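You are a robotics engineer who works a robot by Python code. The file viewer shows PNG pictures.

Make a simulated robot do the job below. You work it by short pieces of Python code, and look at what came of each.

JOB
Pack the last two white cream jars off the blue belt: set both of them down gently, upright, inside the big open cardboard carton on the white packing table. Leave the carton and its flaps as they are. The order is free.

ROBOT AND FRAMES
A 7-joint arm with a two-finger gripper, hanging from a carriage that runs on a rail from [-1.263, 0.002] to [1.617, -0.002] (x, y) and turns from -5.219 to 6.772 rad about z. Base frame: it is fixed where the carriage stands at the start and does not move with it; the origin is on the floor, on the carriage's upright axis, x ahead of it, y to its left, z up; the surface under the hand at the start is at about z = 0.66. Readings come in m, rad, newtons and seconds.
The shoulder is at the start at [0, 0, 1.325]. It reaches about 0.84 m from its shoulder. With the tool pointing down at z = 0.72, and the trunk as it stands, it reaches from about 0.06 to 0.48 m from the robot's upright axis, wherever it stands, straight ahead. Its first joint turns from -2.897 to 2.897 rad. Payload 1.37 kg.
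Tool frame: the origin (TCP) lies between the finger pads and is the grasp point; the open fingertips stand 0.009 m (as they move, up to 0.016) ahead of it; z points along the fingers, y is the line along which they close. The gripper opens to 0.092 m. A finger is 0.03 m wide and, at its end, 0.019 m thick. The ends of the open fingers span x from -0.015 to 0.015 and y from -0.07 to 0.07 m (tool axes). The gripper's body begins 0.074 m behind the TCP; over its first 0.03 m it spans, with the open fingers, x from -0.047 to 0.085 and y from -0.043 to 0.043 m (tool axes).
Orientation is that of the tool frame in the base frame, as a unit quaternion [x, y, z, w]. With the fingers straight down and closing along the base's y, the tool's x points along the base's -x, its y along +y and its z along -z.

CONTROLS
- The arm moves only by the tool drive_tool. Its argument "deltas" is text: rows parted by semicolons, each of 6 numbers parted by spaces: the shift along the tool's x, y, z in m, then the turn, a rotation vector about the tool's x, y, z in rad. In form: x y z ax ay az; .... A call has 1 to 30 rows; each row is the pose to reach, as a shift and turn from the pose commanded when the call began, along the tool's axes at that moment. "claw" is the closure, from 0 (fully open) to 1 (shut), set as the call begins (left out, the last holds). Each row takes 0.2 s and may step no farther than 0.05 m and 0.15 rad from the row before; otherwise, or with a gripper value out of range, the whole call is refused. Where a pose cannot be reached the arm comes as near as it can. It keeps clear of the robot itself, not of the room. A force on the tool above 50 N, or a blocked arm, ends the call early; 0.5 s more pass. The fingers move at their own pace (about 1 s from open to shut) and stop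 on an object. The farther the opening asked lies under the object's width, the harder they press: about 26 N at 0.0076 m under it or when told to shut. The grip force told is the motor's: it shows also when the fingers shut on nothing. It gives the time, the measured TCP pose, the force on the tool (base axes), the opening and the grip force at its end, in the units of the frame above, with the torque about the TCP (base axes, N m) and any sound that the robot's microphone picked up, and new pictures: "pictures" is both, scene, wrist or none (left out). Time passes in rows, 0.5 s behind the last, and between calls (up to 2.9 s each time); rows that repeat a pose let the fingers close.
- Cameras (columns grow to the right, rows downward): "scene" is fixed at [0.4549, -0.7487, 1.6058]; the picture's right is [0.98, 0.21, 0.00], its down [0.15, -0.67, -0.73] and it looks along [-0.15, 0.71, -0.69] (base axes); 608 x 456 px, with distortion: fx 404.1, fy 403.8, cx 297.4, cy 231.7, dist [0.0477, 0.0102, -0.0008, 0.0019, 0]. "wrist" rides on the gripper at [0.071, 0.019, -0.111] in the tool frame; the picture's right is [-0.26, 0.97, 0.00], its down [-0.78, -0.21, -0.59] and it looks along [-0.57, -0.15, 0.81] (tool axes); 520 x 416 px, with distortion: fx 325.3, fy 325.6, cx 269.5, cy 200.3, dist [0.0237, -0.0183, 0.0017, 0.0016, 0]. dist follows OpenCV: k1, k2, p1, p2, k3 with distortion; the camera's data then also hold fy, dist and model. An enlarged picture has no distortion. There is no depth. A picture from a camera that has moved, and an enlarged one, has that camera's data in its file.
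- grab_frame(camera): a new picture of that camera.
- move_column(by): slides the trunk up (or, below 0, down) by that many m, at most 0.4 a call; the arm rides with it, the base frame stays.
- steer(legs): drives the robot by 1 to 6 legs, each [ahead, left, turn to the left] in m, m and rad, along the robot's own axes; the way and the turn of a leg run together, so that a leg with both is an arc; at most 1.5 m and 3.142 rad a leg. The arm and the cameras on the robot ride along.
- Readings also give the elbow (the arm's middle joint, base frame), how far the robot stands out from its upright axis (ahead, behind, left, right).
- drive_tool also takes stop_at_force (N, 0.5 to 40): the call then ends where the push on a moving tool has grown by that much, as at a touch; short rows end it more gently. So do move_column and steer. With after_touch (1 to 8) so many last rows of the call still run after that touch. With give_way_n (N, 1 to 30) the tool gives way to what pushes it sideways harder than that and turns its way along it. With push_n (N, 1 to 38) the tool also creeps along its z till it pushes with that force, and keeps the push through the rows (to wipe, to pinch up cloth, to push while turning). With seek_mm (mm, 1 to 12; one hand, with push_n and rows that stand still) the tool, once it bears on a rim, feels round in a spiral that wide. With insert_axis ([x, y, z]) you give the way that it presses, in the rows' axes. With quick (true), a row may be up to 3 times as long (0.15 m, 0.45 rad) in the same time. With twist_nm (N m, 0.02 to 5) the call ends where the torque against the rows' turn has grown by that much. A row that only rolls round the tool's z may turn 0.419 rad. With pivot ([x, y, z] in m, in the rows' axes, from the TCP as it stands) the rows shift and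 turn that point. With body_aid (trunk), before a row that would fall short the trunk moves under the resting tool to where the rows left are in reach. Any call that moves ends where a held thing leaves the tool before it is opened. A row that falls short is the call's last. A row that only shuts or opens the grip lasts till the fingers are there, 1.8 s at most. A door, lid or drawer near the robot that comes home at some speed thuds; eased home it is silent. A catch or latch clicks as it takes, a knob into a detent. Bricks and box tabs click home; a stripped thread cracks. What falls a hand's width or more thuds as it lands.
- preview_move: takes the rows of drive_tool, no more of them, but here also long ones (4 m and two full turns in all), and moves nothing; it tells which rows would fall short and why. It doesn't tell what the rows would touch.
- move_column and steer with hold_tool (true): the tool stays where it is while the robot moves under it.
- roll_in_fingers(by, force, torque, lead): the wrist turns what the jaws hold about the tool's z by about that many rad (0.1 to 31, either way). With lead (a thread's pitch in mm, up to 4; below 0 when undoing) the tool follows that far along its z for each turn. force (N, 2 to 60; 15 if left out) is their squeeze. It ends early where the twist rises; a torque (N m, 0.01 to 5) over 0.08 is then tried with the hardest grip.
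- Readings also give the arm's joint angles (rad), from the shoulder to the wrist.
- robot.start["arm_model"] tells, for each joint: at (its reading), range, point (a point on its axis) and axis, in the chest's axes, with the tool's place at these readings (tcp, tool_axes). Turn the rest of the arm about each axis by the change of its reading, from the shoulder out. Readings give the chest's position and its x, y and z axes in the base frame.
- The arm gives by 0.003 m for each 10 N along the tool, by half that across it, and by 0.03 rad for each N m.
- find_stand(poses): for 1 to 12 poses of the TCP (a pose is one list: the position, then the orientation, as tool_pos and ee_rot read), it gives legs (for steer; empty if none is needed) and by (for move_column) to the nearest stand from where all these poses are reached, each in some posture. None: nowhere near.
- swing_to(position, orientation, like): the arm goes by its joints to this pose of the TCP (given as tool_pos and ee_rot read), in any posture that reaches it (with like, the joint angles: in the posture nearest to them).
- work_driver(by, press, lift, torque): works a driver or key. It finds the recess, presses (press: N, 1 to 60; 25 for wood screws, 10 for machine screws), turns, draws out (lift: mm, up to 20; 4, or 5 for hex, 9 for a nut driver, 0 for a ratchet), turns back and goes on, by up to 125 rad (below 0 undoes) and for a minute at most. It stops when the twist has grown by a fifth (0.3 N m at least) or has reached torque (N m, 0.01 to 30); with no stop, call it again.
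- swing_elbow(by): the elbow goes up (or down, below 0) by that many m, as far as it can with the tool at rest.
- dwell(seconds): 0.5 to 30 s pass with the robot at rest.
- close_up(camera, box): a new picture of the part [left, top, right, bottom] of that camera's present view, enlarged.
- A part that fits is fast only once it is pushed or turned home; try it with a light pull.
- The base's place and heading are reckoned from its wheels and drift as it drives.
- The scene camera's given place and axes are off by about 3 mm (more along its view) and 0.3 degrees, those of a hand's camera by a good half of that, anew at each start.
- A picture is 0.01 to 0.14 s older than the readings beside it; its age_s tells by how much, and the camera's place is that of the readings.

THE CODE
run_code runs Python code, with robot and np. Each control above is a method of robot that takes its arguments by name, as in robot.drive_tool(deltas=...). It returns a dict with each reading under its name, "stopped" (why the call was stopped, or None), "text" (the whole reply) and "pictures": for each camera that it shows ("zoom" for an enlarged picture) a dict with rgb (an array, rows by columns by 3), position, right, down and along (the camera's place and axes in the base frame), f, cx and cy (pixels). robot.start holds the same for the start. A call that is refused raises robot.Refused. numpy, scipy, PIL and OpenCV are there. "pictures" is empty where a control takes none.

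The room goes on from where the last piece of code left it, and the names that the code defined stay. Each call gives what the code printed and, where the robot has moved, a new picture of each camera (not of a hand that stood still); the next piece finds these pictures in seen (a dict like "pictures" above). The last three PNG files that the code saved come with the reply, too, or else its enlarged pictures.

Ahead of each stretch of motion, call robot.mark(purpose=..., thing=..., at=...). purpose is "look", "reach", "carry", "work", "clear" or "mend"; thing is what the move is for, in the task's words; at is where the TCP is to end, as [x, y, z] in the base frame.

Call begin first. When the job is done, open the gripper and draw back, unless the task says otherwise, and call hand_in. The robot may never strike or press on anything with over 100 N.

Request:
begin()

```text
The code runs in /workdir/runs/start0.
time_s: 0.0
tool_pos: [0.3868, 0.1917, 1.0705]
ee_rot: [0.0, 1.0, 0.0, 0.0]
force: [-0.3, -0.4, -0.4]
torque: [0.05, 0.0, -0.01]
gripper_width: 0.0919
gripper_force: 0.1
joint angles: [-0.602, -0.047, 1.606, 0.45, 0.0, -2.011, 0.602]
elbow: [0.122, 0.0844, 1.2012]
trunk travel left (down, up): [-0.364, 0.296]
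robot x, y, heading: [0.0021, -0.004, -0.002]
stands out: [0.433, 0.094, 0.292, 0.094]
chest position: [0.001, -0.0001, 1.3245]
chest axes: [[1.0, 0.0, 0.0], [0.0, 1.0, 0.0], [0.0, 0.0, 1.0]]
at 0 s; pictures: scene, wrist
```

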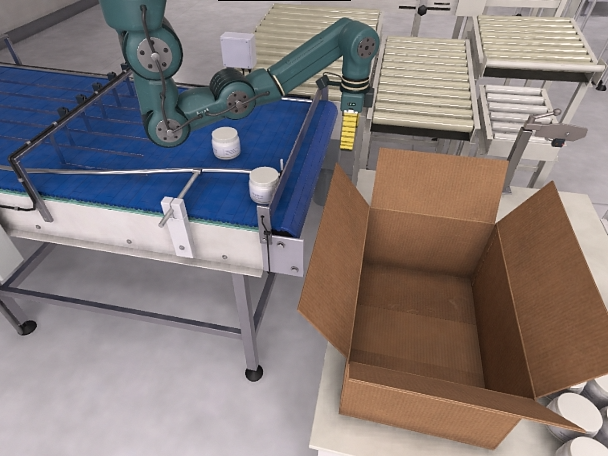

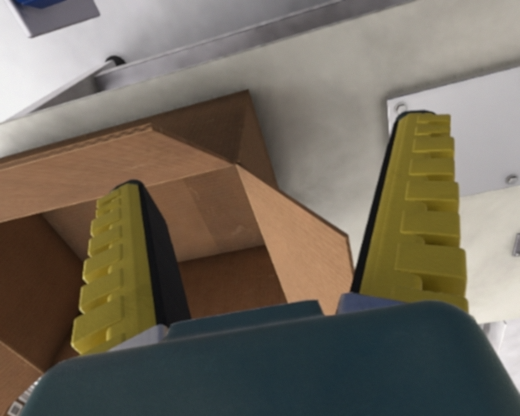

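```python
import json
from PIL import Image
s=robot.start
for k,v in s.items():
    if k not in('pictures','text'): print(k,v)
for c,p in s['pictures'].items():
    print(c,{k:v for k,v in p.items() if k!='rgb'})
Image.fromarray(s['pictures']['scene']['rgb']).resize((1216,912),Image.LANCZOS).save('s0.png')
z=robot.close_up(camera='scene',box=[190,110,320,220])
print({k:v for k,v in z['pictures']['zoom'].items() if k!='rgb'}, z['pictures']['zoom']['rgb'].shape)
Z1=z['pictures']['zoom']
Image.fromarray(Z1['rgb']).save('z1.png')
```

```text
stopped None
time_s 0.0
tool_pos [0.3868, 0.1917, 1.0705]
ee_rot [0.0, 1.0, 0.0, 0.0]
force [-0.3, -0.4, -0.4]
torque [0.05, 0.0, -0.01]
gripper_width 0.0919
gripper_force 0.1
joint angles [-0.602, -0.047, 1.606, 0.45, 0.0, -2.011, 0.602]
elbow [0.122, 0.0844, 1.2012]
trunk travel left (down, up) [-0.364, 0.296]
robot x, y, heading [0.0021, -0.004, -0.002]
stands out [0.433, 0.094, 0.292, 0.094]
chest position [0.001, -0.0001, 1.3245]
chest axes [[1.0, 0.0, 0.0], [0.0, 1.0, 0.0], [0.0, 0.0, 1.0]]
arm_model {'at': [-0.60249, -0.04695, 1.60605, 0.45099, 0.0, -2.0101, 0.60249], 'range': [[-2.86234, 2.86234], [-1.15192, 2.16421], [-0.45379, 1.65806], [0.03491, 2.56563], [-2.86234, 2.86234], [-2.00713, 2.00713], [-3.00197, 3.00197]], 'point': [[0.0, 0.0, 0.0983], [0.0, 0.0, 0.0], [-0.006, -0.0042, -0.1557], [0.1227, 0.0844, -0.1225], [0.2045, 0.1407, -0.1146], [0.3864, 0.1925, -0.0304], [0.3864, 0.1925, -0.1004]], 'axis': [[0.0, 0.0, -1.0], [0.5667, -0.8239, 0.0], [0.5667, -0.8239, 0.0], [0.5667, -0.8239, 0.0], [0.7457, 0.513, 0.4252], [0.5667, -0.8239, 0.0], [0.0, -0.0001, -1.0]], 'slides': [False, False, False, False, False, False, False], 'tcp': [0.3864, 0.1925, -0.2533], 'tool_axes': [[-1.0, 0.0, 0.0], [0.0, 1.0, -0.0001], [0.0, -0.0001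, -1.0]]}
scene {'position': array([ 0.4549, -0.7487,  1.6058]), 'right': array([0.9769, 0.2135, 0.    ]), 'down': array([ 0.147 , -0.6725, -0.7253]), 'along': array([-0.1548,  0.7086, -0.6884]), 'f': 404.1, 'cx': 297.4, 'cy': 231.7, 'fy': 403.8, 'dist': array([ 0.0477,  0.0102, -0.0008,  0.0019,  0.    ]), 'model': 'radial', 'age_s': 0.12}
wrist {'position': array([0.3155, 0.2116, 1.1812]), 'right': array([ 2.632e-01,  9.648e-01, -5.000e-04]), 'down': array([ 0.78  , -0.2126,  0.5886]), 'along': array([ 0.5678, -0.1554, -0.8084]), 'f': 325.3, 'cx': 269.5, 'cy': 200.3, 'fy': 325.6, 'dist': array([ 0.0237, -0.0183,  0.0017,  0.0016,  0.    ]), 'model': 'radial', 'age_s': 0.046}
{'position': array([ 0.4549, -0.7487,  1.6058]), 'right': array([0.9769, 0.2135, 0.    ]), 'down': array([ 0.147 , -0.6725, -0.7253]), 'along': array([-0.1548,  0.7086, -0.6884]), 'f': 1676.4, 'cx': 479.4, 'cy': 502.5, 'age_s': 0.12} (454, 608, 3)
at 0 s; pictures: s0.png, z1.png
```

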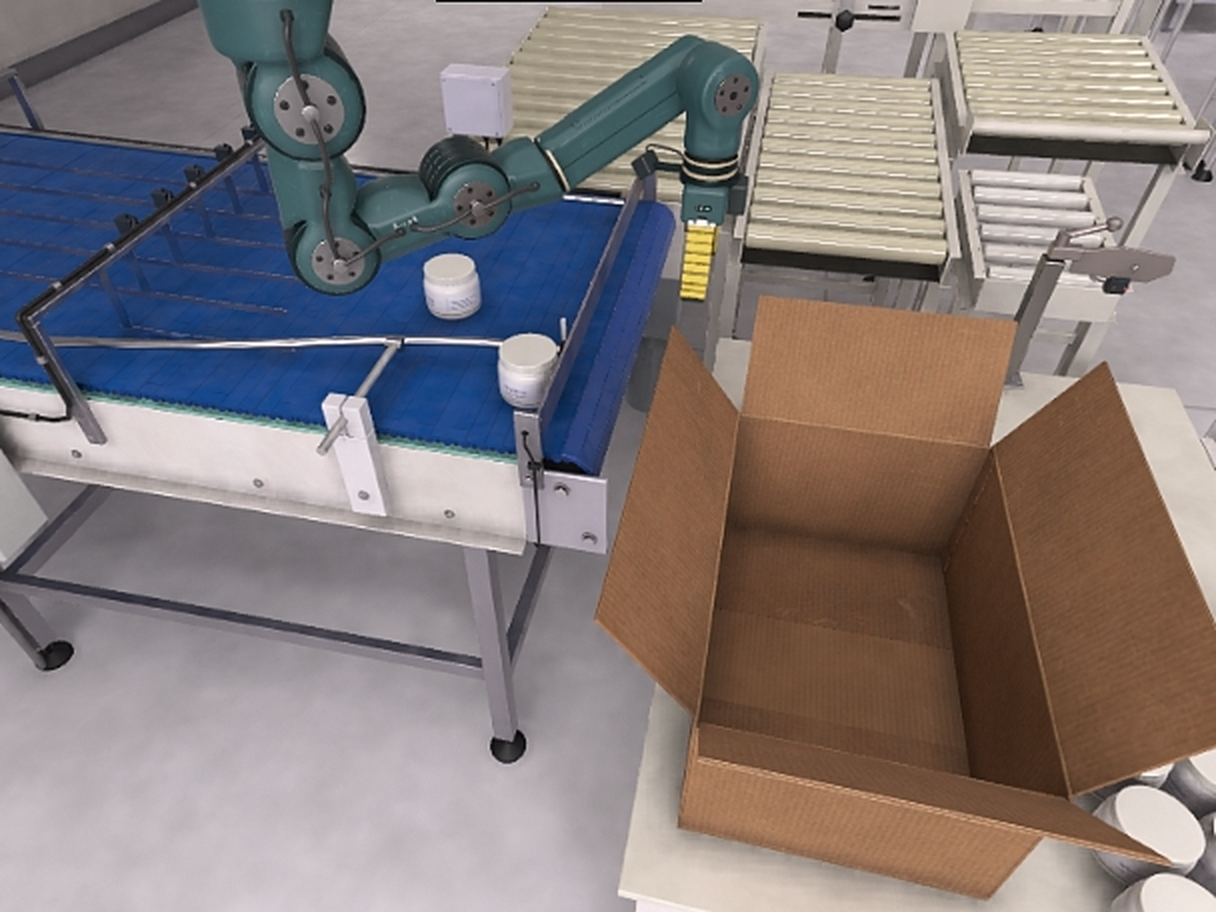

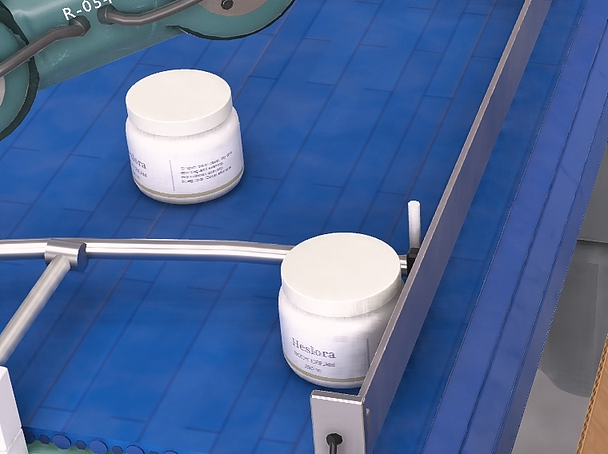

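```python
import cv2
def zoom(box,name,cam='scene',up=2):
    z=robot.close_up(camera=cam,box=box)['pictures']['zoom']
    im=Image.fromarray(z['rgb']); im=im.resize((im.width*up,im.height*up),Image.LANCZOS); im.save(name)
    z['up']=up
    print(name,z['f'],z['cx'],z['cy'],z['rgb'].shape)
    return z
def ray(c,u,v):
    up=c.get('up',1)
    u=(u+0.5)/up-0.5; v=(v+0.5)/up-0.5
    if 'dist' in c:
        K=np.array([[c['f'],0,c['cx']],[0,c['fy'],c['cy']],[0,0,1]])
        x,y=cv2.undistortPoints(np.array([[[u,v]]],float),K,np.array(c['dist'])).ravel()
    else:
        x=(u-c['cx'])/c['f'];y=(v-c['cy'])/c['f']
    d=np.array(c['along'])+x*np.array(c['right'])+y*np.array(c['down'])
    return np.array(c['position']),d/np.linalg.norm(d)
def onz(c,u,v,z):
    o,d=ray(c,u,v); return o+d*(z-o[2])/d[2]
def proj(c,P):
    P=np.atleast_2d(P)-np.array(c['position'])
    X=np.stack([P@c['right'],P@c['down'],P@c['along']],1)
    x=X[:,0]/X[:,2];y=X[:,1]/X[:,2]
    if 'dist' in c:
        k1,k2,p1,p2,k3=c['dist'];r2=x*x+y*y;g=1+k1*r2+k2*r2**2+k3*r2**3
        x,y=x*g+2*p1*x*y+p2*(r2+2*x*x),y*g+p1*(r2+2*y*y)+2*p2*x*y
    up=c.get('up',1)
    return (np.stack([c['f']*x+c['cx'],c.get('fy',c['f'])*y+c['cy']],1)+0.5)*up-0.5
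S0=robot.start['pictures']['scene'];W0=robot.start['pictures']['wrist']
ZA=zoom([190,115,266,172],'za.png')
ZB=zoom([225,152,311,217],'zb.png')
ZC=zoom([200,170,340,290],'zc.png')
```

```text
za.png 3232.2 857.3 929.8 (454, 608, 3)
zb.png 2829.1 509.5 556.9 (454, 608, 3)
zc.png 1530.8 407.6 233.3 (454, 608, 3)
at 0 s; pictures: za.png, zb.png, zc.png
```

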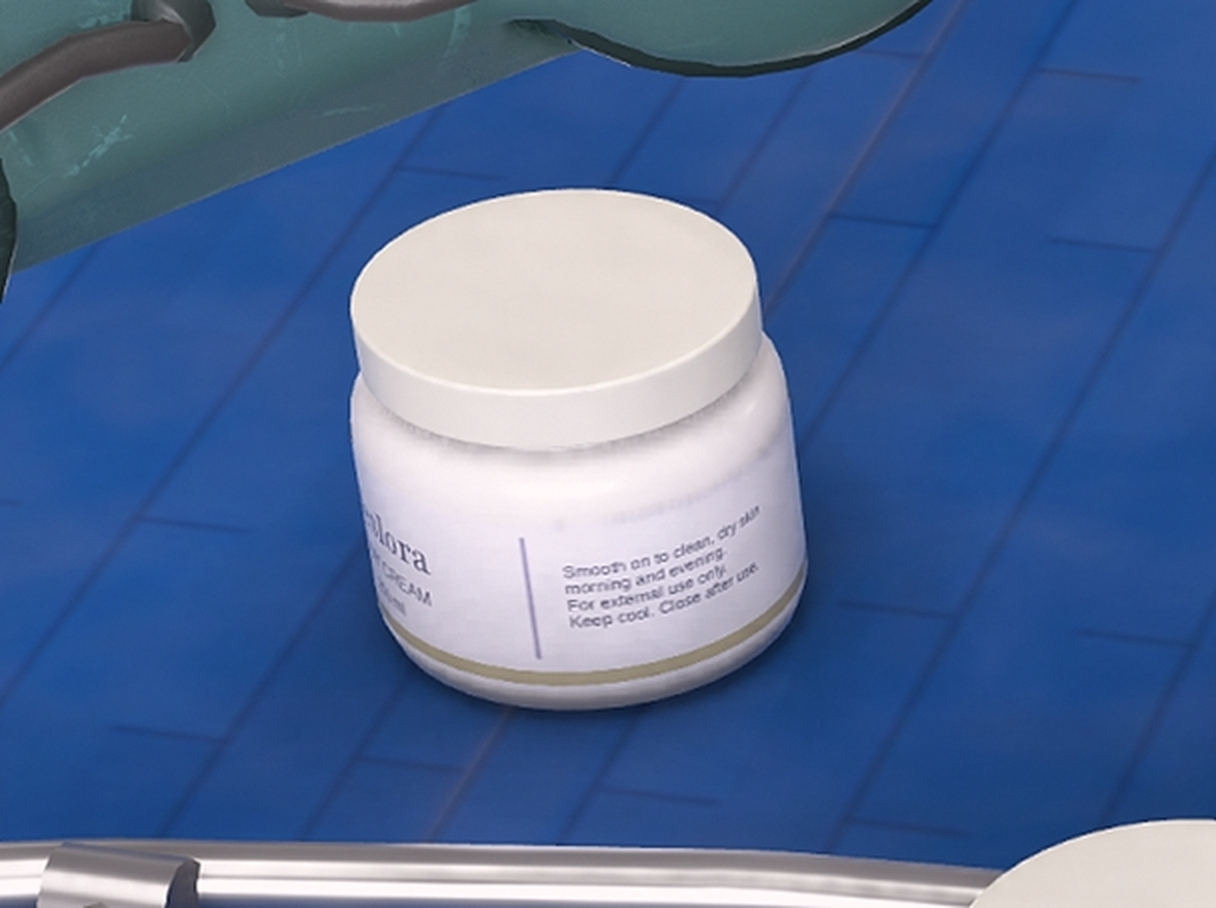

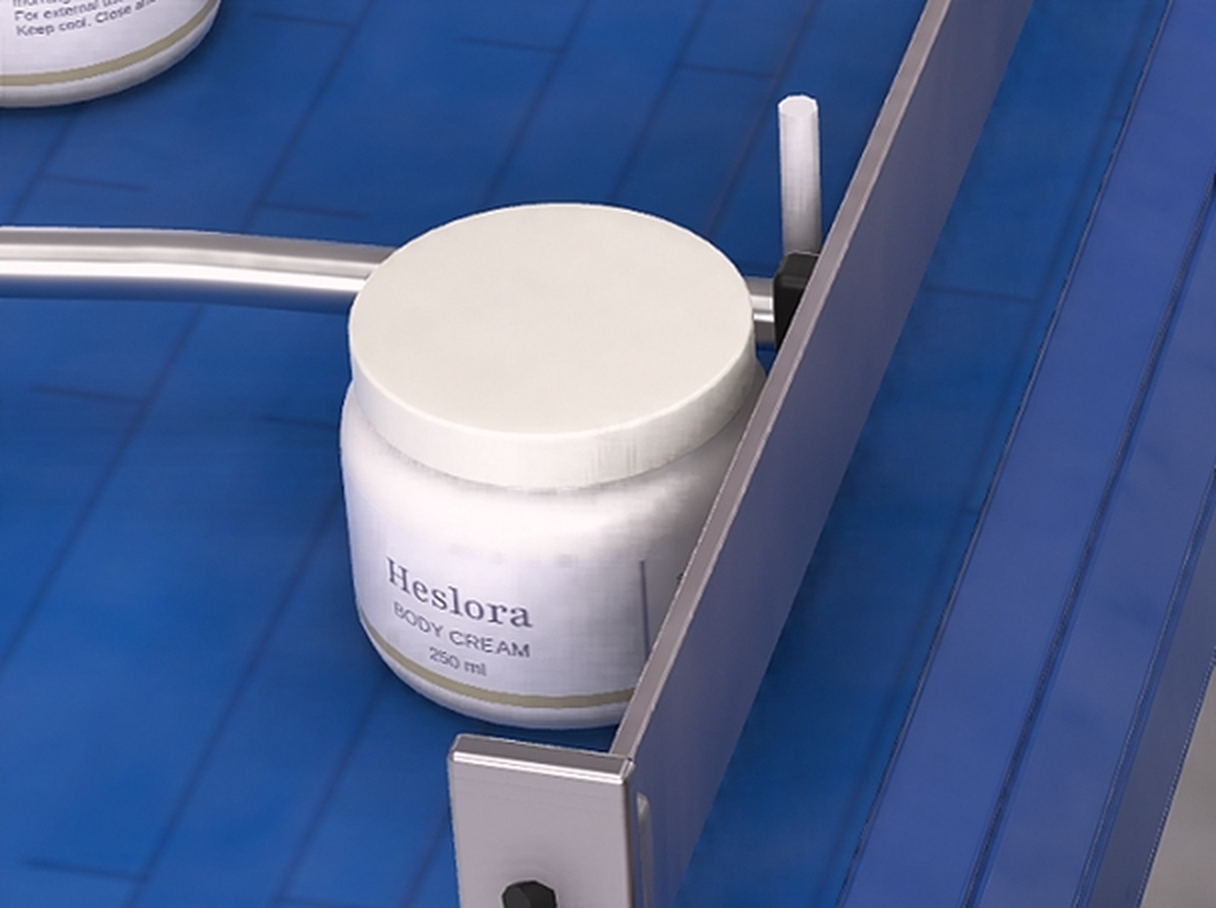

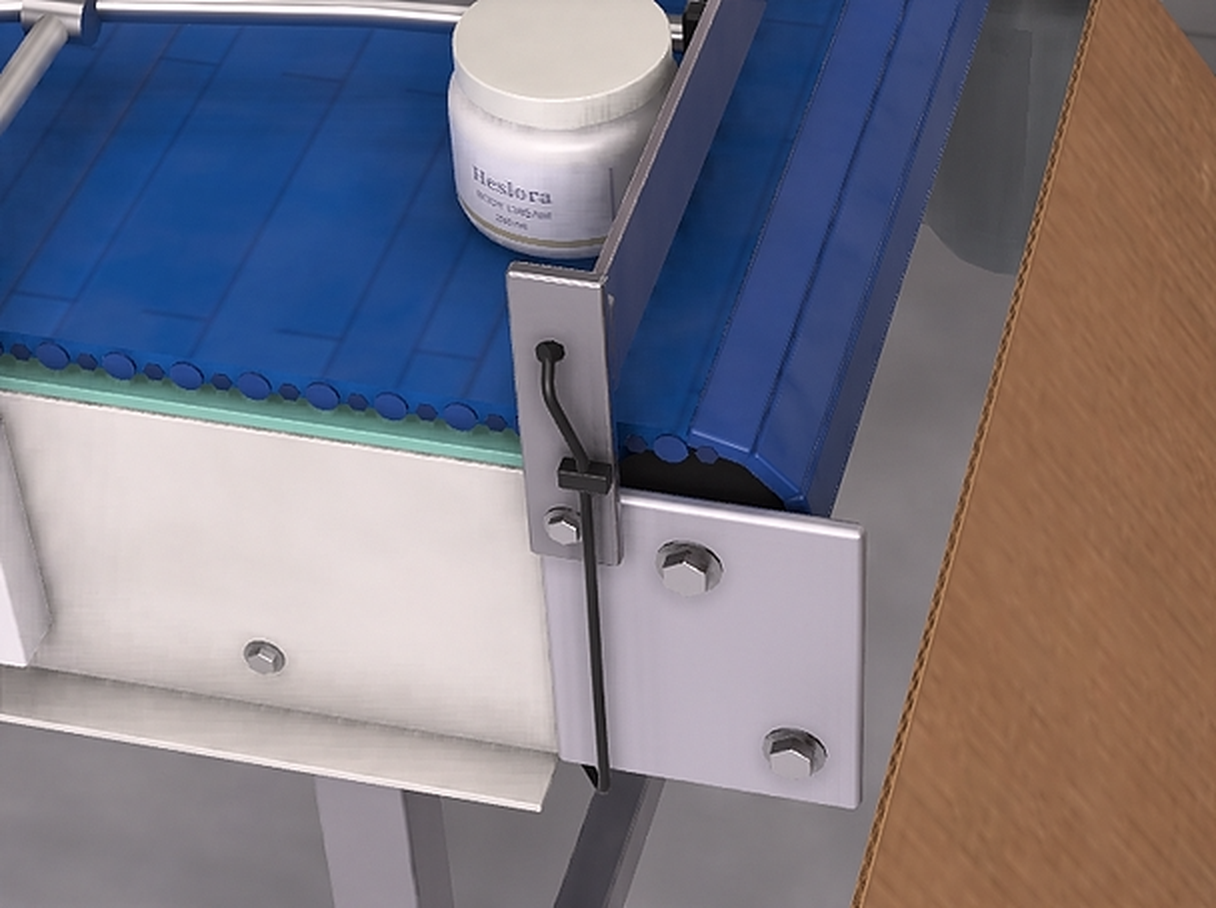

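```python
np.set_printoptions(precision=4,suppress=True)
print('foot',onz(S0,253.5,373.5,0.005),'foot2',onz(S0,28,327,0.005))
for z in (0.75,0.8,0.85,0.9,0.95):
    print(z,'edge',onz(ZC,690,432,z),onz(ZC,20,335,z),'lidA',onz(ZA,553,291,z+.07),'lidB',onz(ZB,550,318,z+.07))
    for c,(u,v,w) in ((ZA,(553,291,408)),(ZB,(550,318,404))):
        P=onz(c,u,v,z+.07);d=(P-c['position'])@c['along'];print('   dia',d*w/2/c['f'])
ZW=zoom([0,0,260,208],'zw.png','wrist')
ZD=zoom([290,130,608,456],'zd.png')
Image.fromarray(W0['rgb']).resize((1040,832),Image.LANCZOS).save('w0.png')
```

```text
foot [0.0992 0.0172 0.005 ] foot2 [-0.9638  0.0249  0.005 ]
0.75 edge [0.2075 0.1417 0.75  ] [-0.0856  0.1397  0.75  ] lidA [-0.1066  0.5296  0.82  ] lidB [0.1111 0.3041 0.82  ]
   dia 0.09679672056621182
   dia 0.09568879192262075
0.8 edge [0.222  0.0896 0.8   ] [-0.0541  0.0878  0.8   ] lidA [-0.0709  0.4483  0.87  ] lidB [0.1329 0.2371 0.87  ]
   dia 0.09063760116138796
   dia 0.08960016937727712
0.85 edge [0.2364 0.0376 0.85  ] [-0.0225  0.0359  0.85  ] lidA [-0.0351  0.3669  0.92  ] lidB [0.1548 0.1701 0.92  ]
   dia 0.08447848175656411
   dia 0.08351154683193349
0.9 edge [ 0.2509 -0.0144  0.9   ] [ 0.0091 -0.016   0.9   ] lidA [0.0006 0.2856 0.97  ] lidB [0.1767 0.1031 0.97  ]
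   dia 0.07831936235174024
   dia 0.07742292428658983
0.95 edge [ 0.2653 -0.0664  0.95  ] [ 0.0407 -0.0679  0.95  ] lidA [0.0363 0.2042 1.02  ] lidB [0.1986 0.0361 1.02  ]
   dia 0.07216024294691636
   dia 0.07133430174124619
zw.png 649.0 538.9 401.1 (417, 520, 3)
zd.png 568.8 179.3 142.7 (454, 608, 3)
at 0 s; pictures: zw.png, zd.png, w0.png
```

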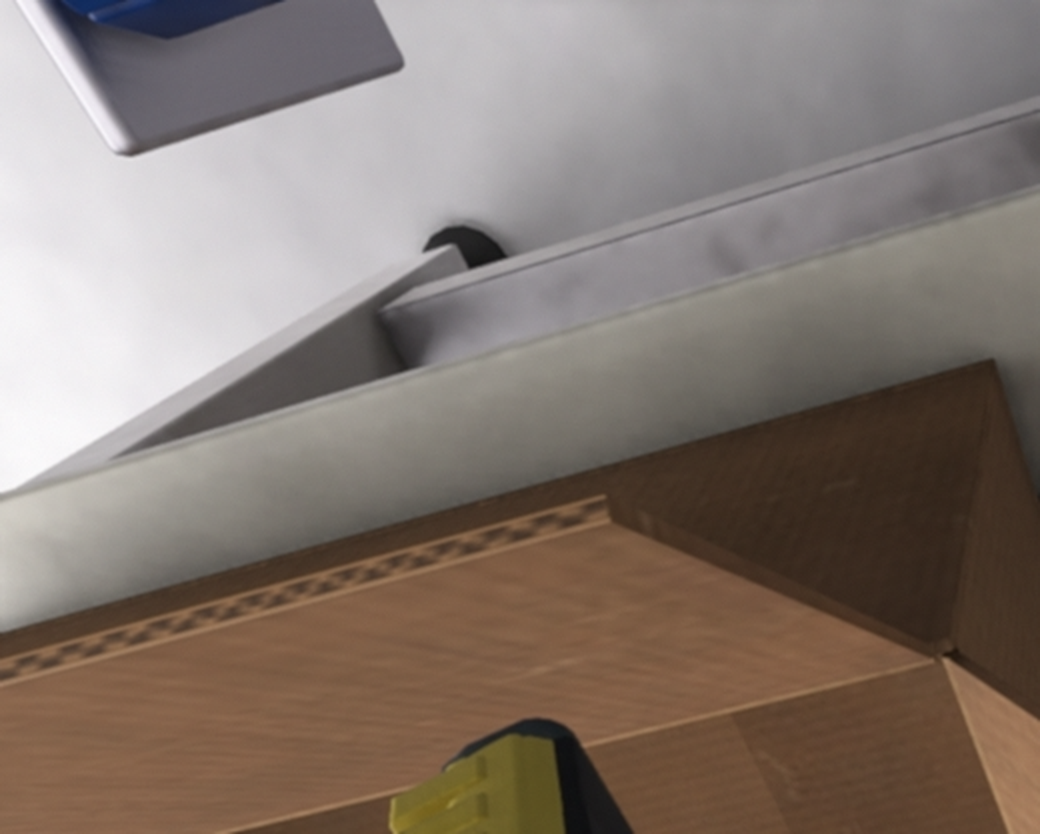

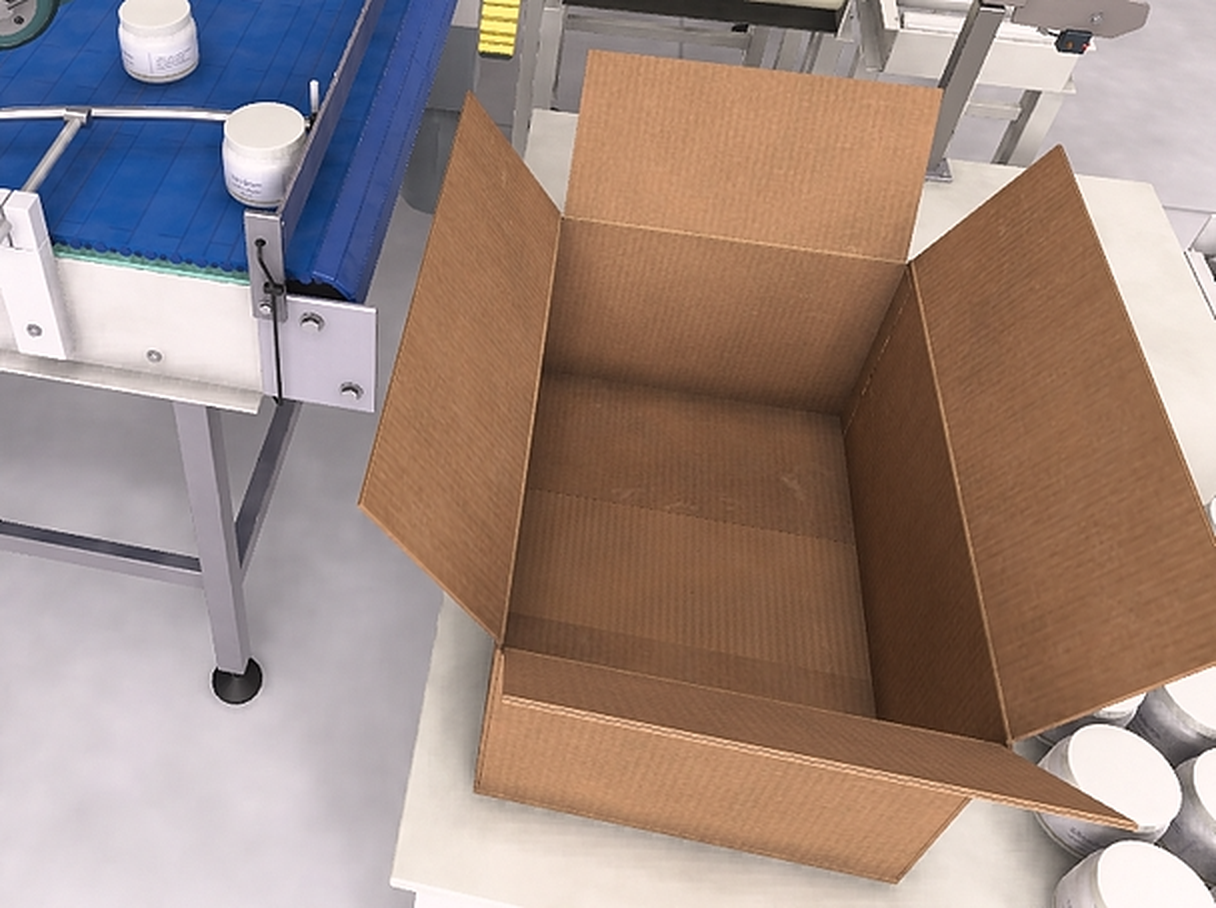

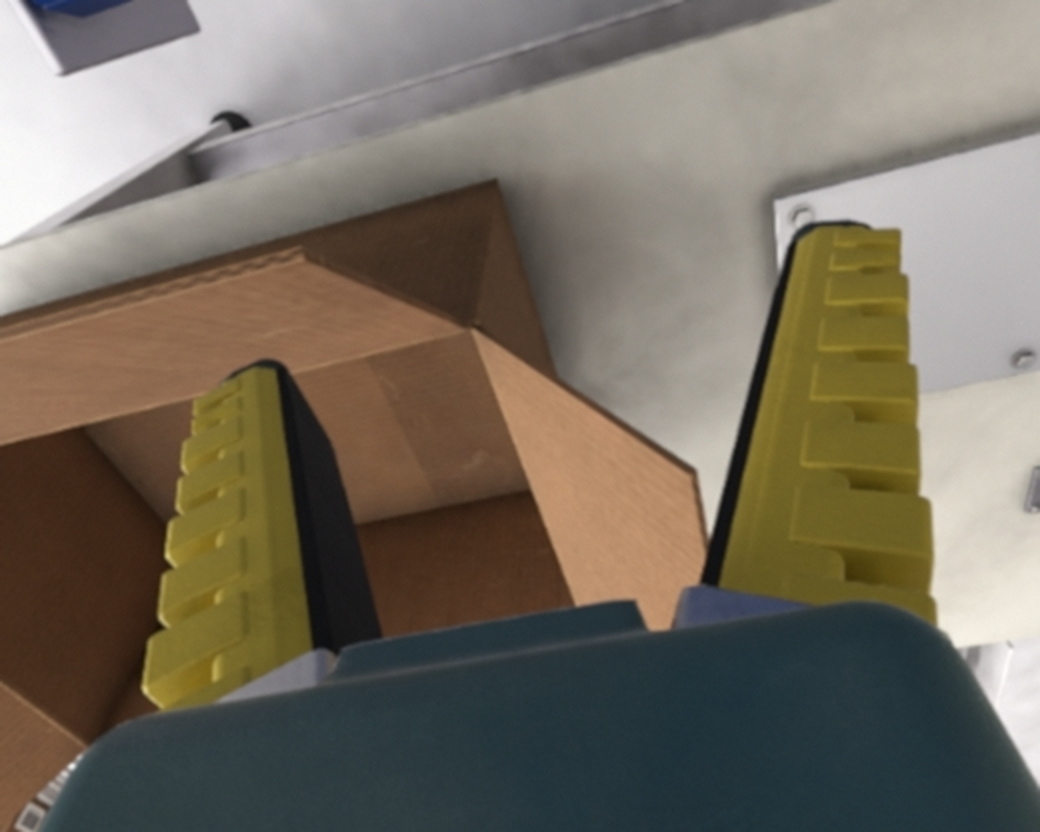

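```python
def tri(*obs):
    A=np.zeros((3,3));b=np.zeros(3);R=[]
    for c,u,v in obs:
        o,d=ray(c,u,v);M=np.eye(3)-np.outer(d,d);A+=M;b+=M@o;R.append((o,M))
    P=np.linalg.solve(A,b)
    return P,[round(float(np.linalg.norm(M@(P-o))),4) for o,M in R]
W0u=dict(W0);W0u['up']=2
print('plate top',tri((ZW,122,152),(ZC,862,525)))
print('plate bot',tri((ZW,403,65),(ZC,860,804)))
print('Lflap tip',tri((ZW,606,505),(ZD,471,92)))
print('corner',tri((ZW,945,655),(ZD,563,217)))
print('Fflap tip',tri((W0u,695,470),(ZD,589,50)))
print('bottom',onz(ZW,995,361,0.66))
print('outer bottom near',onz(ZD,475,793,.66),onz(ZD,897,883,.66))
print('inner bottom far',onz(ZD,545,372,.665),onz(ZD,842,415,.665))
for z in(.88,.9,.92):
    print(z,[onz(ZD,u,v,z) for u,v in((563,217),(910,262),(1010,743),(502,648))])
print('table',onz(ZD,392,879,.66),onz(ZD,533,110,.66),onz(ZW,10,492,.66),onz(ZW,1030,190,.66))
```

```text
plate top (array([ 0.31  , -0.0082,  0.8621]), [0.0005, 0.0005])
plate bot (array([ 0.3104, -0.008 ,  0.7135]), [0.0001, 0.0001])
Lflap tip (array([0.3671, 0.1318, 1.0166]), [0.0004, 0.0004])
corner (array([0.4682, 0.1334, 0.8844]), [0.0006, 0.0006])
Fflap tip (array([0.4686, 0.2226, 1.02  ]), [0.0006, 0.0006])
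bottom [0.463  0.1367 0.66  ]
outer bottom near [ 0.4645 -0.3462  0.66  ] [ 0.7949 -0.3448  0.66  ]
inner bottom far [0.4751 0.1279 0.665 ] [0.7925 0.1338 0.665 ]
0.88 [array([0.4677, 0.1383, 0.88  ]), array([0.7947, 0.142 , 0.88  ]), array([ 0.798 , -0.3335,  0.88  ]), array([ 0.4665, -0.3371,  0.88  ])]
0.9 [array([0.4674, 0.1138, 0.9   ]), array([0.7854, 0.1175, 0.9   ]), array([ 0.7886, -0.3449,  0.9   ]), array([ 0.4662, -0.3484,  0.9   ])]
0.92 [array([0.467 , 0.0894, 0.92  ]), array([0.776 , 0.0929, 0.92  ]), array([ 0.7791, -0.3564,  0.92  ]), array([ 0.4659, -0.3597,  0.92  ])]
table [ 0.4106 -0.4258  0.66  ] [0.4086 0.6386 0.66  ] [ 0.4058 -0.282   0.66  ] [0.4066 0.168  0.66  ]
at 0 s; pictures: none, as the robot has not moved
```

```python
from scipy.optimize import least_squares
from PIL import ImageDraw
def circ(c,r,z,n=360):
    t=np.linspace(0,2*np.pi,n);return np.stack([c[0]+r*np.cos(t),c[1]+r*np.sin(t),np.full(n,z)],1)
def fitcirc(cam,pts,z):
    P=np.array([onz(cam,u,v,z)[:2] for u,v in pts])
    r=least_squares(lambda p:np.linalg.norm(P-p[:2],axis=1)-p[2],[*P.mean(0),0.04])
    return r.x,np.abs(r.fun).max()
ptsA=[(351,310),(380,250),(450,209),(580,188),(690,207),(740,240),(757,275),(735,325),(660,372),(540,393),(430,380),(370,348)]
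ptsB=[(349,325),(385,260),(460,218),(565,203),(670,222),(735,268),(753,315),(725,372),(650,418),(540,434),(440,420),(370,376)]
for zt in (0.95,0.955,0.96,0.965):
    a,ea=fitcirc(ZA,ptsA,zt);b,eb=fitcirc(ZB,ptsB,zt);print(zt,a,ea,b,eb)
zt=0.96;a,_=fitcirc(ZA,ptsA,zt);b,_=fitcirc(ZB,ptsB,zt)
def overlay(cam,name,curves):
    im=Image.fromarray(cam['rgb']);up=cam.get('up',1);im=im.resize((im.width*up,im.height*up),Image.LANCZOS);d=ImageDraw.Draw(im)
    for P,col in curves: d.line([tuple(p) for p in proj(cam,P)],fill=col,width=1)
    im.save(name)
def jarcurves(a,zt): return [(circ(a,a[2],zt),'red'),(circ(a,a[2],zt-0.014),'red'),(circ(a,a[2]*1.11,zt-0.026),'lime'),(circ(a,a[2]*1.11,zt-0.066),'lime'),(circ(a,a[2]*1.0,zt-0.077),'yellow')]
overlay(ZA,'oa.png',jarcurves(a,zt));overlay(ZB,'ob.png',jarcurves(b,zt))
ZE=zoom([520,370,608,456],'ze.png')
```

```text
0.95 [-0.0138  0.319   0.0399] 0.00033660744152064215 [0.168  0.1305 0.0395] 0.0007235847656105535
0.955 [-0.0102  0.3109  0.0396] 0.00033404105360264336 [0.1702 0.1238 0.0392] 0.0007180679560967879
0.96 [-0.0067  0.3027  0.0392] 0.0003314746656830486 [0.1724 0.1171 0.0389] 0.0007125511466635898
0.965 [-0.0031  0.2946  0.0389] 0.0003289082778362984 [0.1746 0.1104 0.0386] 0.0007070343372657176
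ze.png 2182.5 -1036.6 -721.5 (454, 608, 3)
at 0 s; pictures: oa.png, ob.png, ze.png
```

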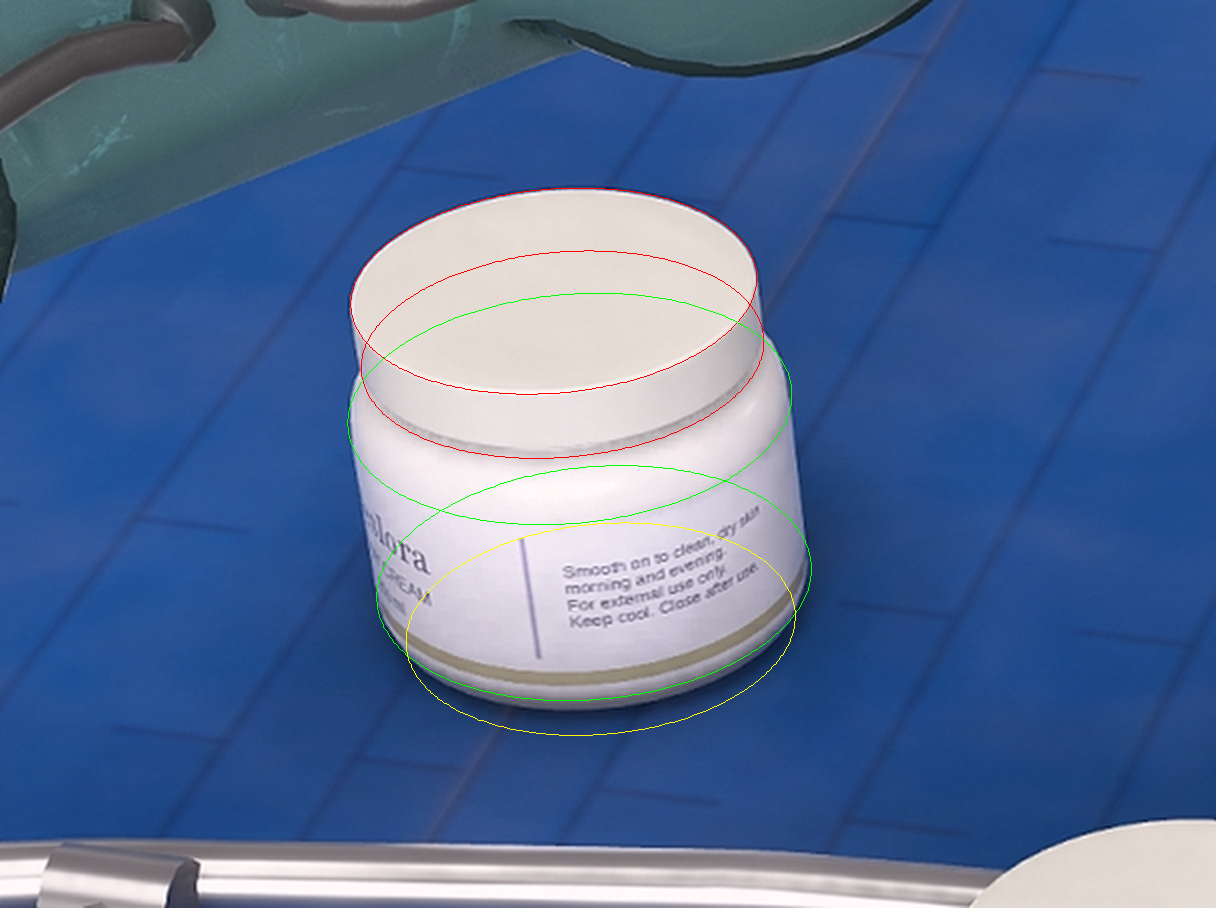

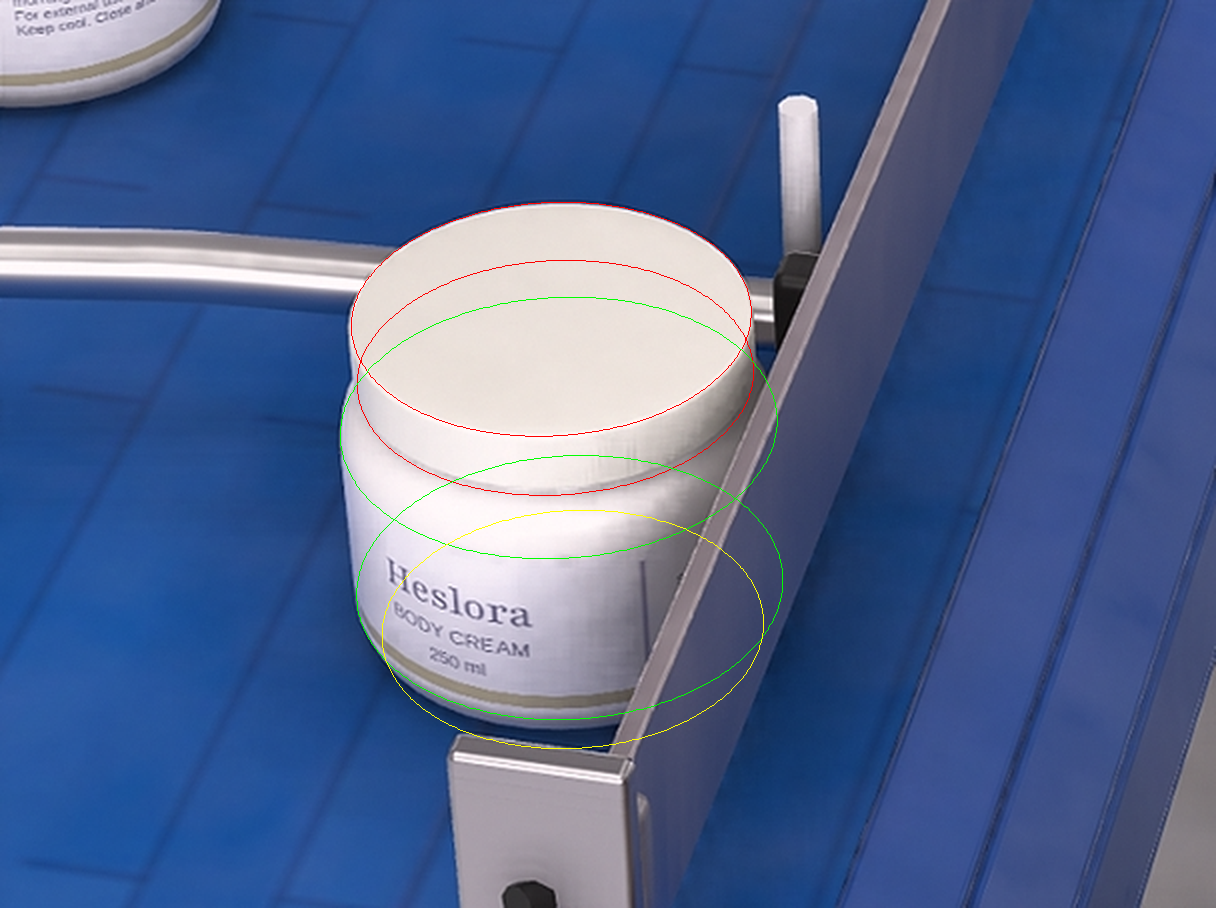

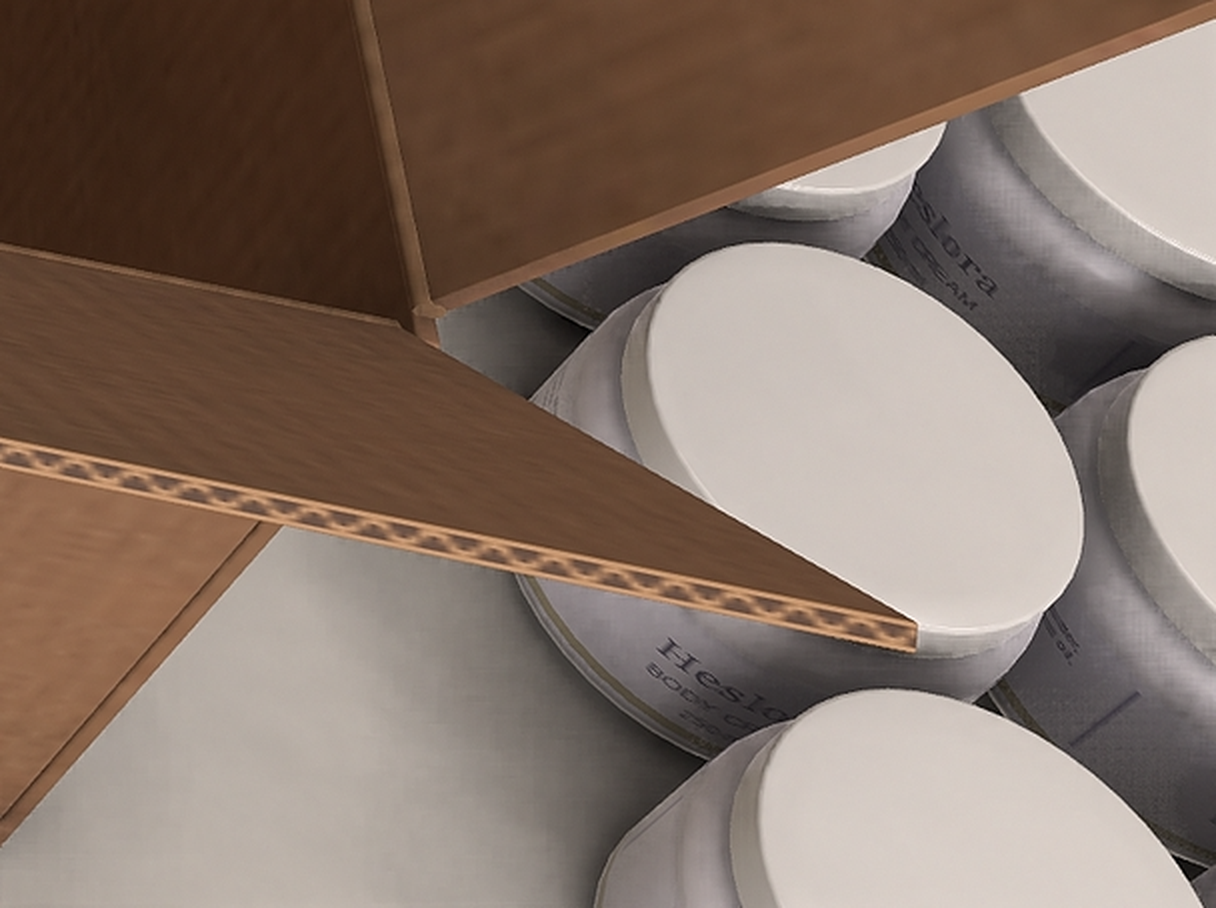

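```python
from scipy.spatial.transform import Rotation as Rot
print(fitcirc(ZE,[(648,345),(690,266),(790,243),(900,275),(1000,345),(1070,450),(1082,540),(1040,610),(960,628),(700,490),(660,410)],0.732))
# bracket top / end plate
def ony(c,u,v,y):
    o,d=ray(c,u,v); return o+d*(y-o[1])/d[1]
def onx(c,u,v,x):
    o,d=ray(c,u,v); return o+d*(x-o[0])/d[0]
print('bracket top',ony(ZB,625,772,-0.014),ony(ZB,450,752,-0.014))
for z in(.95,.955,.96): print('plate',onz(ZB,611,750,z),onz(ZB,927,0,z))
print('pin',onx(ZB,798,103,0.208),onx(ZB,798,258,0.208),'rod',onx(ZB,772,310,0.2))
for z in(.915,.925,.935): print('rod',onz(ZB,772,310,z),onz(ZB,370,278,z),onz(ZB,10,261,z))
AM=robot.start['arm_model']
def fk(q,chest):
    T=np.eye(4);pts=[]
    for i in range(7):
        p=np.array(AM['point'][i]);ax=np.array(AM['axis'][i]);ax=ax/np.linalg.norm(ax)
        pts.append((T@np.r_[p,1])[:3])
        R=Rot.from_rotvec(ax*(q[i]-AM['at'][i])).as_matrix();M=np.eye(4);M[:3,:3]=R;M[:3,3]=p-R@p;T=T@M
    pts.append((T@np.r_[AM['tcp'],1])[:3])
    return np.array(pts)+chest
R0=Rot.from_quat([0,1,0,0])
def Ryaw(a): return Rot.from_euler('z',a)*R0
def rows(cur,poses):
    p0,r0=cur;out=[]
    for p,r in poses:
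        out.append(' '.join('%.5f'%v for v in np.r_[r0.inv().apply(np.array(p)-p0),(r0.inv()*r).as_rotvec()]))
    return '; '.join(out)
cur=(np.array(robot.start['tool_pos']),R0)
for tgt,yaw in(((0.171,0.122,1.02),0),((0.171,0.122,1.02),0.3),((-0.01,0.31,1.02),0),((-0.01,0.31,1.02),1.0)):
    print(robot.preview_move(deltas=rows(cur,[(tgt,Ryaw(yaw)),((tgt[0],tgt[1],0.95),Ryaw(yaw))]))['text'])
print(robot.find_stand(poses=[[0.63,-0.17,0.735,0,1,0,0],[0.63,-0.03,0.735,0,1,0,0],[0.63,-0.1,1.12,0,1,0,0],[0.171,0.122,0.95,0,1,0,0],[-0.01,0.31,0.95,0,1,0,0]])['text'])
```

```text
(array([ 0.9492, -0.2557,  0.0392]), np.float64(0.0008984309875389937))
bracket top [ 0.223 -0.014  0.961] [ 0.1907 -0.014   0.9599]
plate [0.2149 0.004  0.95  ] [0.2148 0.2581 0.95  ]
plate [ 0.2168 -0.0018  0.955 ] [0.2167 0.2504 0.955 ]
plate [ 0.2186 -0.0075  0.96  ] [0.2185 0.2427 0.96  ]
pin [0.208  0.1749 0.9768] [0.208  0.1711 0.9422] rod [0.2    0.1789 0.9228]
rod [0.1971 0.1894 0.915 ] [0.1118 0.1825 0.915 ] [0.0358 0.1722 0.915 ]
rod [0.2008 0.1758 0.925 ] [0.1168 0.1691 0.925 ] [0.0419 0.1589 0.925 ]
rod [0.2046 0.1623 0.935 ] [0.1217 0.1556 0.935 ] [0.048  0.1456 0.935 ]
would fall short: row 1, 2 (row 1: joint 3, 6 at its end (1 is at the shoulder); short by 0.22 m and 0.0 rad; another posture of the arm reaches the last pose; with body_aid the robot looks for a place from which the rows are in reach)
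would fall short: row 1, 2 (row 1: joint 3, 6 at its end (1 is at the shoulder); short by 0.22 m and 0.279 rad; another posture of the arm reaches the last pose; with body_aid the robot looks for a place from which the rows are in reach)
would fall short: row 1, 2 (row 1: joint 3, 6 at its end (1 is at the shoulder); short by 0.4 m and 0.0 rad; another posture of the arm reaches the last pose; with body_aid the robot looks for a place from which the rows are in reach)
would fall short: row 1, 2 (row 1: joint 3, 6 at its end (1 is at the shoulder); short by 0.4 m and 0.96 rad; another posture of the arm reaches the last pose; with body_aid the robot looks for a place from which the rows are in reach)
legs: None
by: None
at 0 s; pictures: scene, wrist
```

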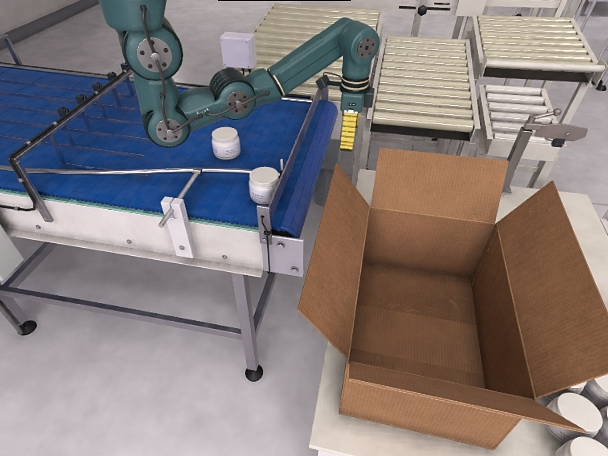

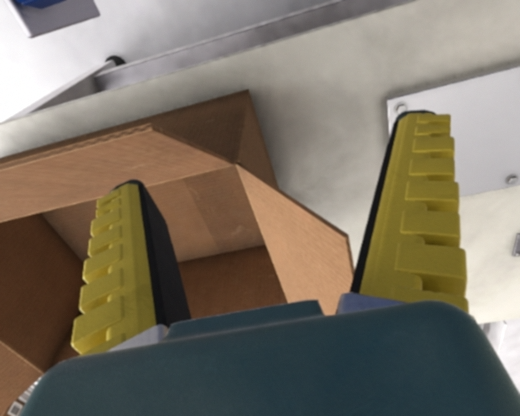

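```python
rg=np.array(AM['range']);at=np.array(AM['at'])
ssum=at[1]+at[2]+at[3]+at[5]
print('sum',ssum)
P0=fk([0,0,0,0,0,0,0],np.zeros(3));print(P0)
def planar(q2,q3,q4):
    def rot(v,a): return np.stack([v[0]*np.cos(a)-v[1]*np.sin(a),v[0]*np.sin(a)+v[1]*np.cos(a)],-1)
    l1=(P0[2]-P0[1])[[0,2]];l2=(P0[3]-P0[2])[[0,2]];l3=(P0[5]-P0[3])[[0,2]]
    j3=rot(l1,q2);j4=j3+rot(l2,q2+q3);w=j4+rot(l3,q2+q3+q4);return j3,j4,w
g=np.meshgrid(*[np.linspace(rg[i,0]+.02,rg[i,1]-.02,110) for i in(1,2,3)],indexing='ij');Q=np.stack([x.ravel() for x in g],1)
Q=Q[np.abs(Q.sum(1))<1.99]
J3,J4,W=planar(*Q.T)
T=W+[0,-0.2229]
im=Image.new('RGB',(1000,1000),'white');d=ImageDraw.Draw(im)
px=((T[:,0]+0.3)*1000).astype(int);py=((-T[:,1])*1000).astype(int)
A_=np.array(im);ok=(px>=0)&(px<1000)&(py>=0)&(py<1000);A_[py[ok],px[ok]]=(120,180,120);im=Image.fromarray(A_);d=ImageDraw.Draw(im)
for i in range(10):
    d.line([(i*100,0),(i*100,1000)],fill='gray');d.line([(0,i*100),(1000,i*100)],fill='gray');d.text((i*100+2,2),'%.1f'%(i/10-.3),fill='black');d.text((2,i*100+12),'%.1f'%(-i/10),fill='black')
d.ellipse([728,250,736,258],fill='red')
im.save('ws.png')
```

```text
sum -1.0000000000065512e-05
[[ 0.      0.      0.0983]
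 [ 0.      0.      0.    ]
 [-0.     -0.0001 -0.1559]
 [ 0.035   0.     -0.3117]
 [-0.0001  0.     -0.405 ]
 [-0.0001 -0.0604 -0.603 ]
 [-0.0001 -0.0604 -0.673 ]
 [-0.0001 -0.0604 -0.8259]]
at 0 s; pictures: ws.png
```

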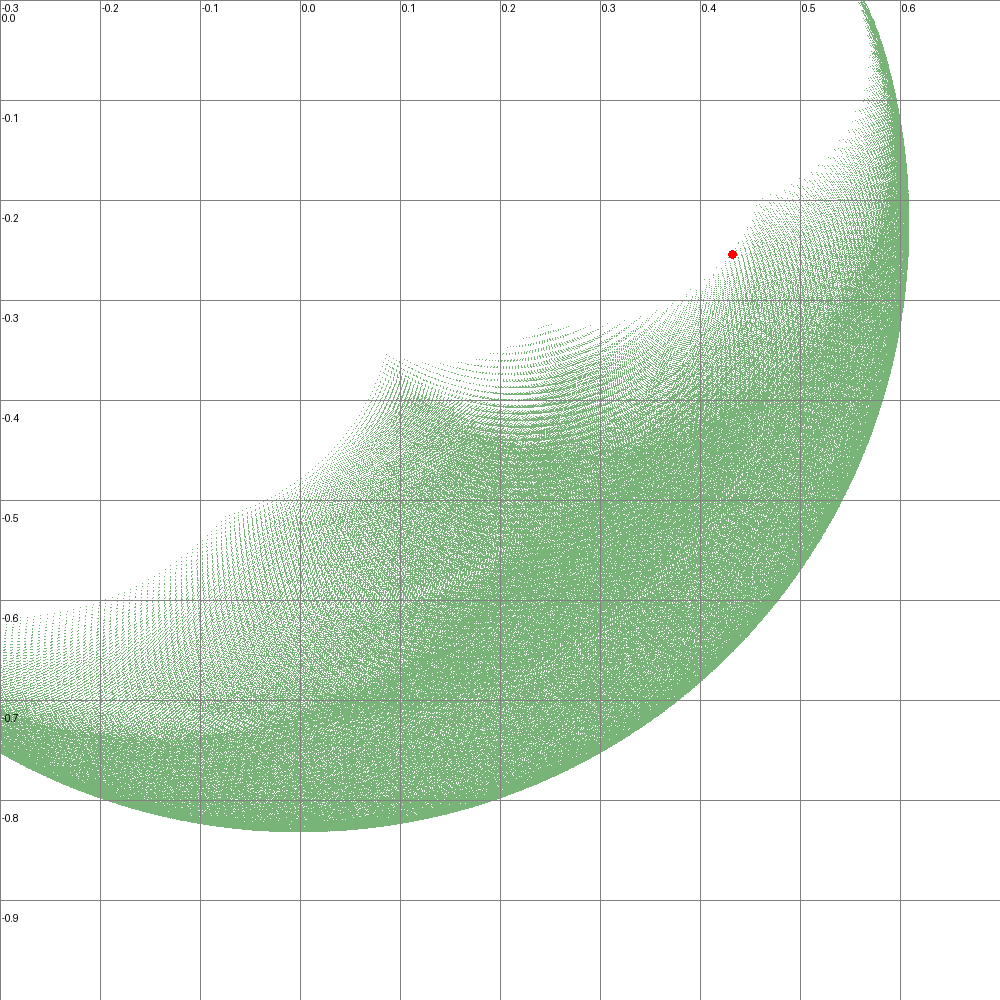

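```python
def pv(pts,cur=cur):
    r=robot.preview_move(deltas=rows(cur,[(p[:3],Ryaw(p[3] if len(p)>3 else 0)) for p in pts]));print(r['text'])
def V(p,cx,dz): return (p[0]-cx,p[1],p[2]-dz)+tuple(p[3:])
for zp in (0.99,1.0,1.01):
  for yaw in (0,0.8):
    print(zp,yaw,end=' ')
    pv([(0.30,0.28,1.045,yaw*.3),(0.15,0.335,1.02,yaw*.6),(-0.01,0.31,zp,yaw),(-0.01,0.31,0.95,yaw)])
pre=[(0.30,0.28,1.045),(0.15,0.335,1.01),(-0.01,0.31,0.98),(-0.01,0.31,0.95)]
cx,dz=0.47,0.17
seq=pre+[V(p,cx,dz) for p in [(0.58,0.2,1.12),(0.64,0.06,1.10),(0.64,-0.02,0.98),(0.64,-0.02,0.725),(0.64,-0.02,0.95),(0.64,0.122,1.08),(0.64,0.122,0.95),(0.64,0.122,1.12),(0.65,0.0,1.08),(0.64,-0.16,0.9),(0.64,-0.16,0.725),(0.64,-0.14,1.05)]]
pv(seq)
```

```text
0.99 0 every row is in reach
0.99 0.8 every row is in reach
1.0 0 every row is in reach
1.0 0.8 every row is in reach
1.01 0 every row is in reach
1.01 0.8 every row is in reach
every row is in reach
at 0 s; pictures: scene, wrist
```

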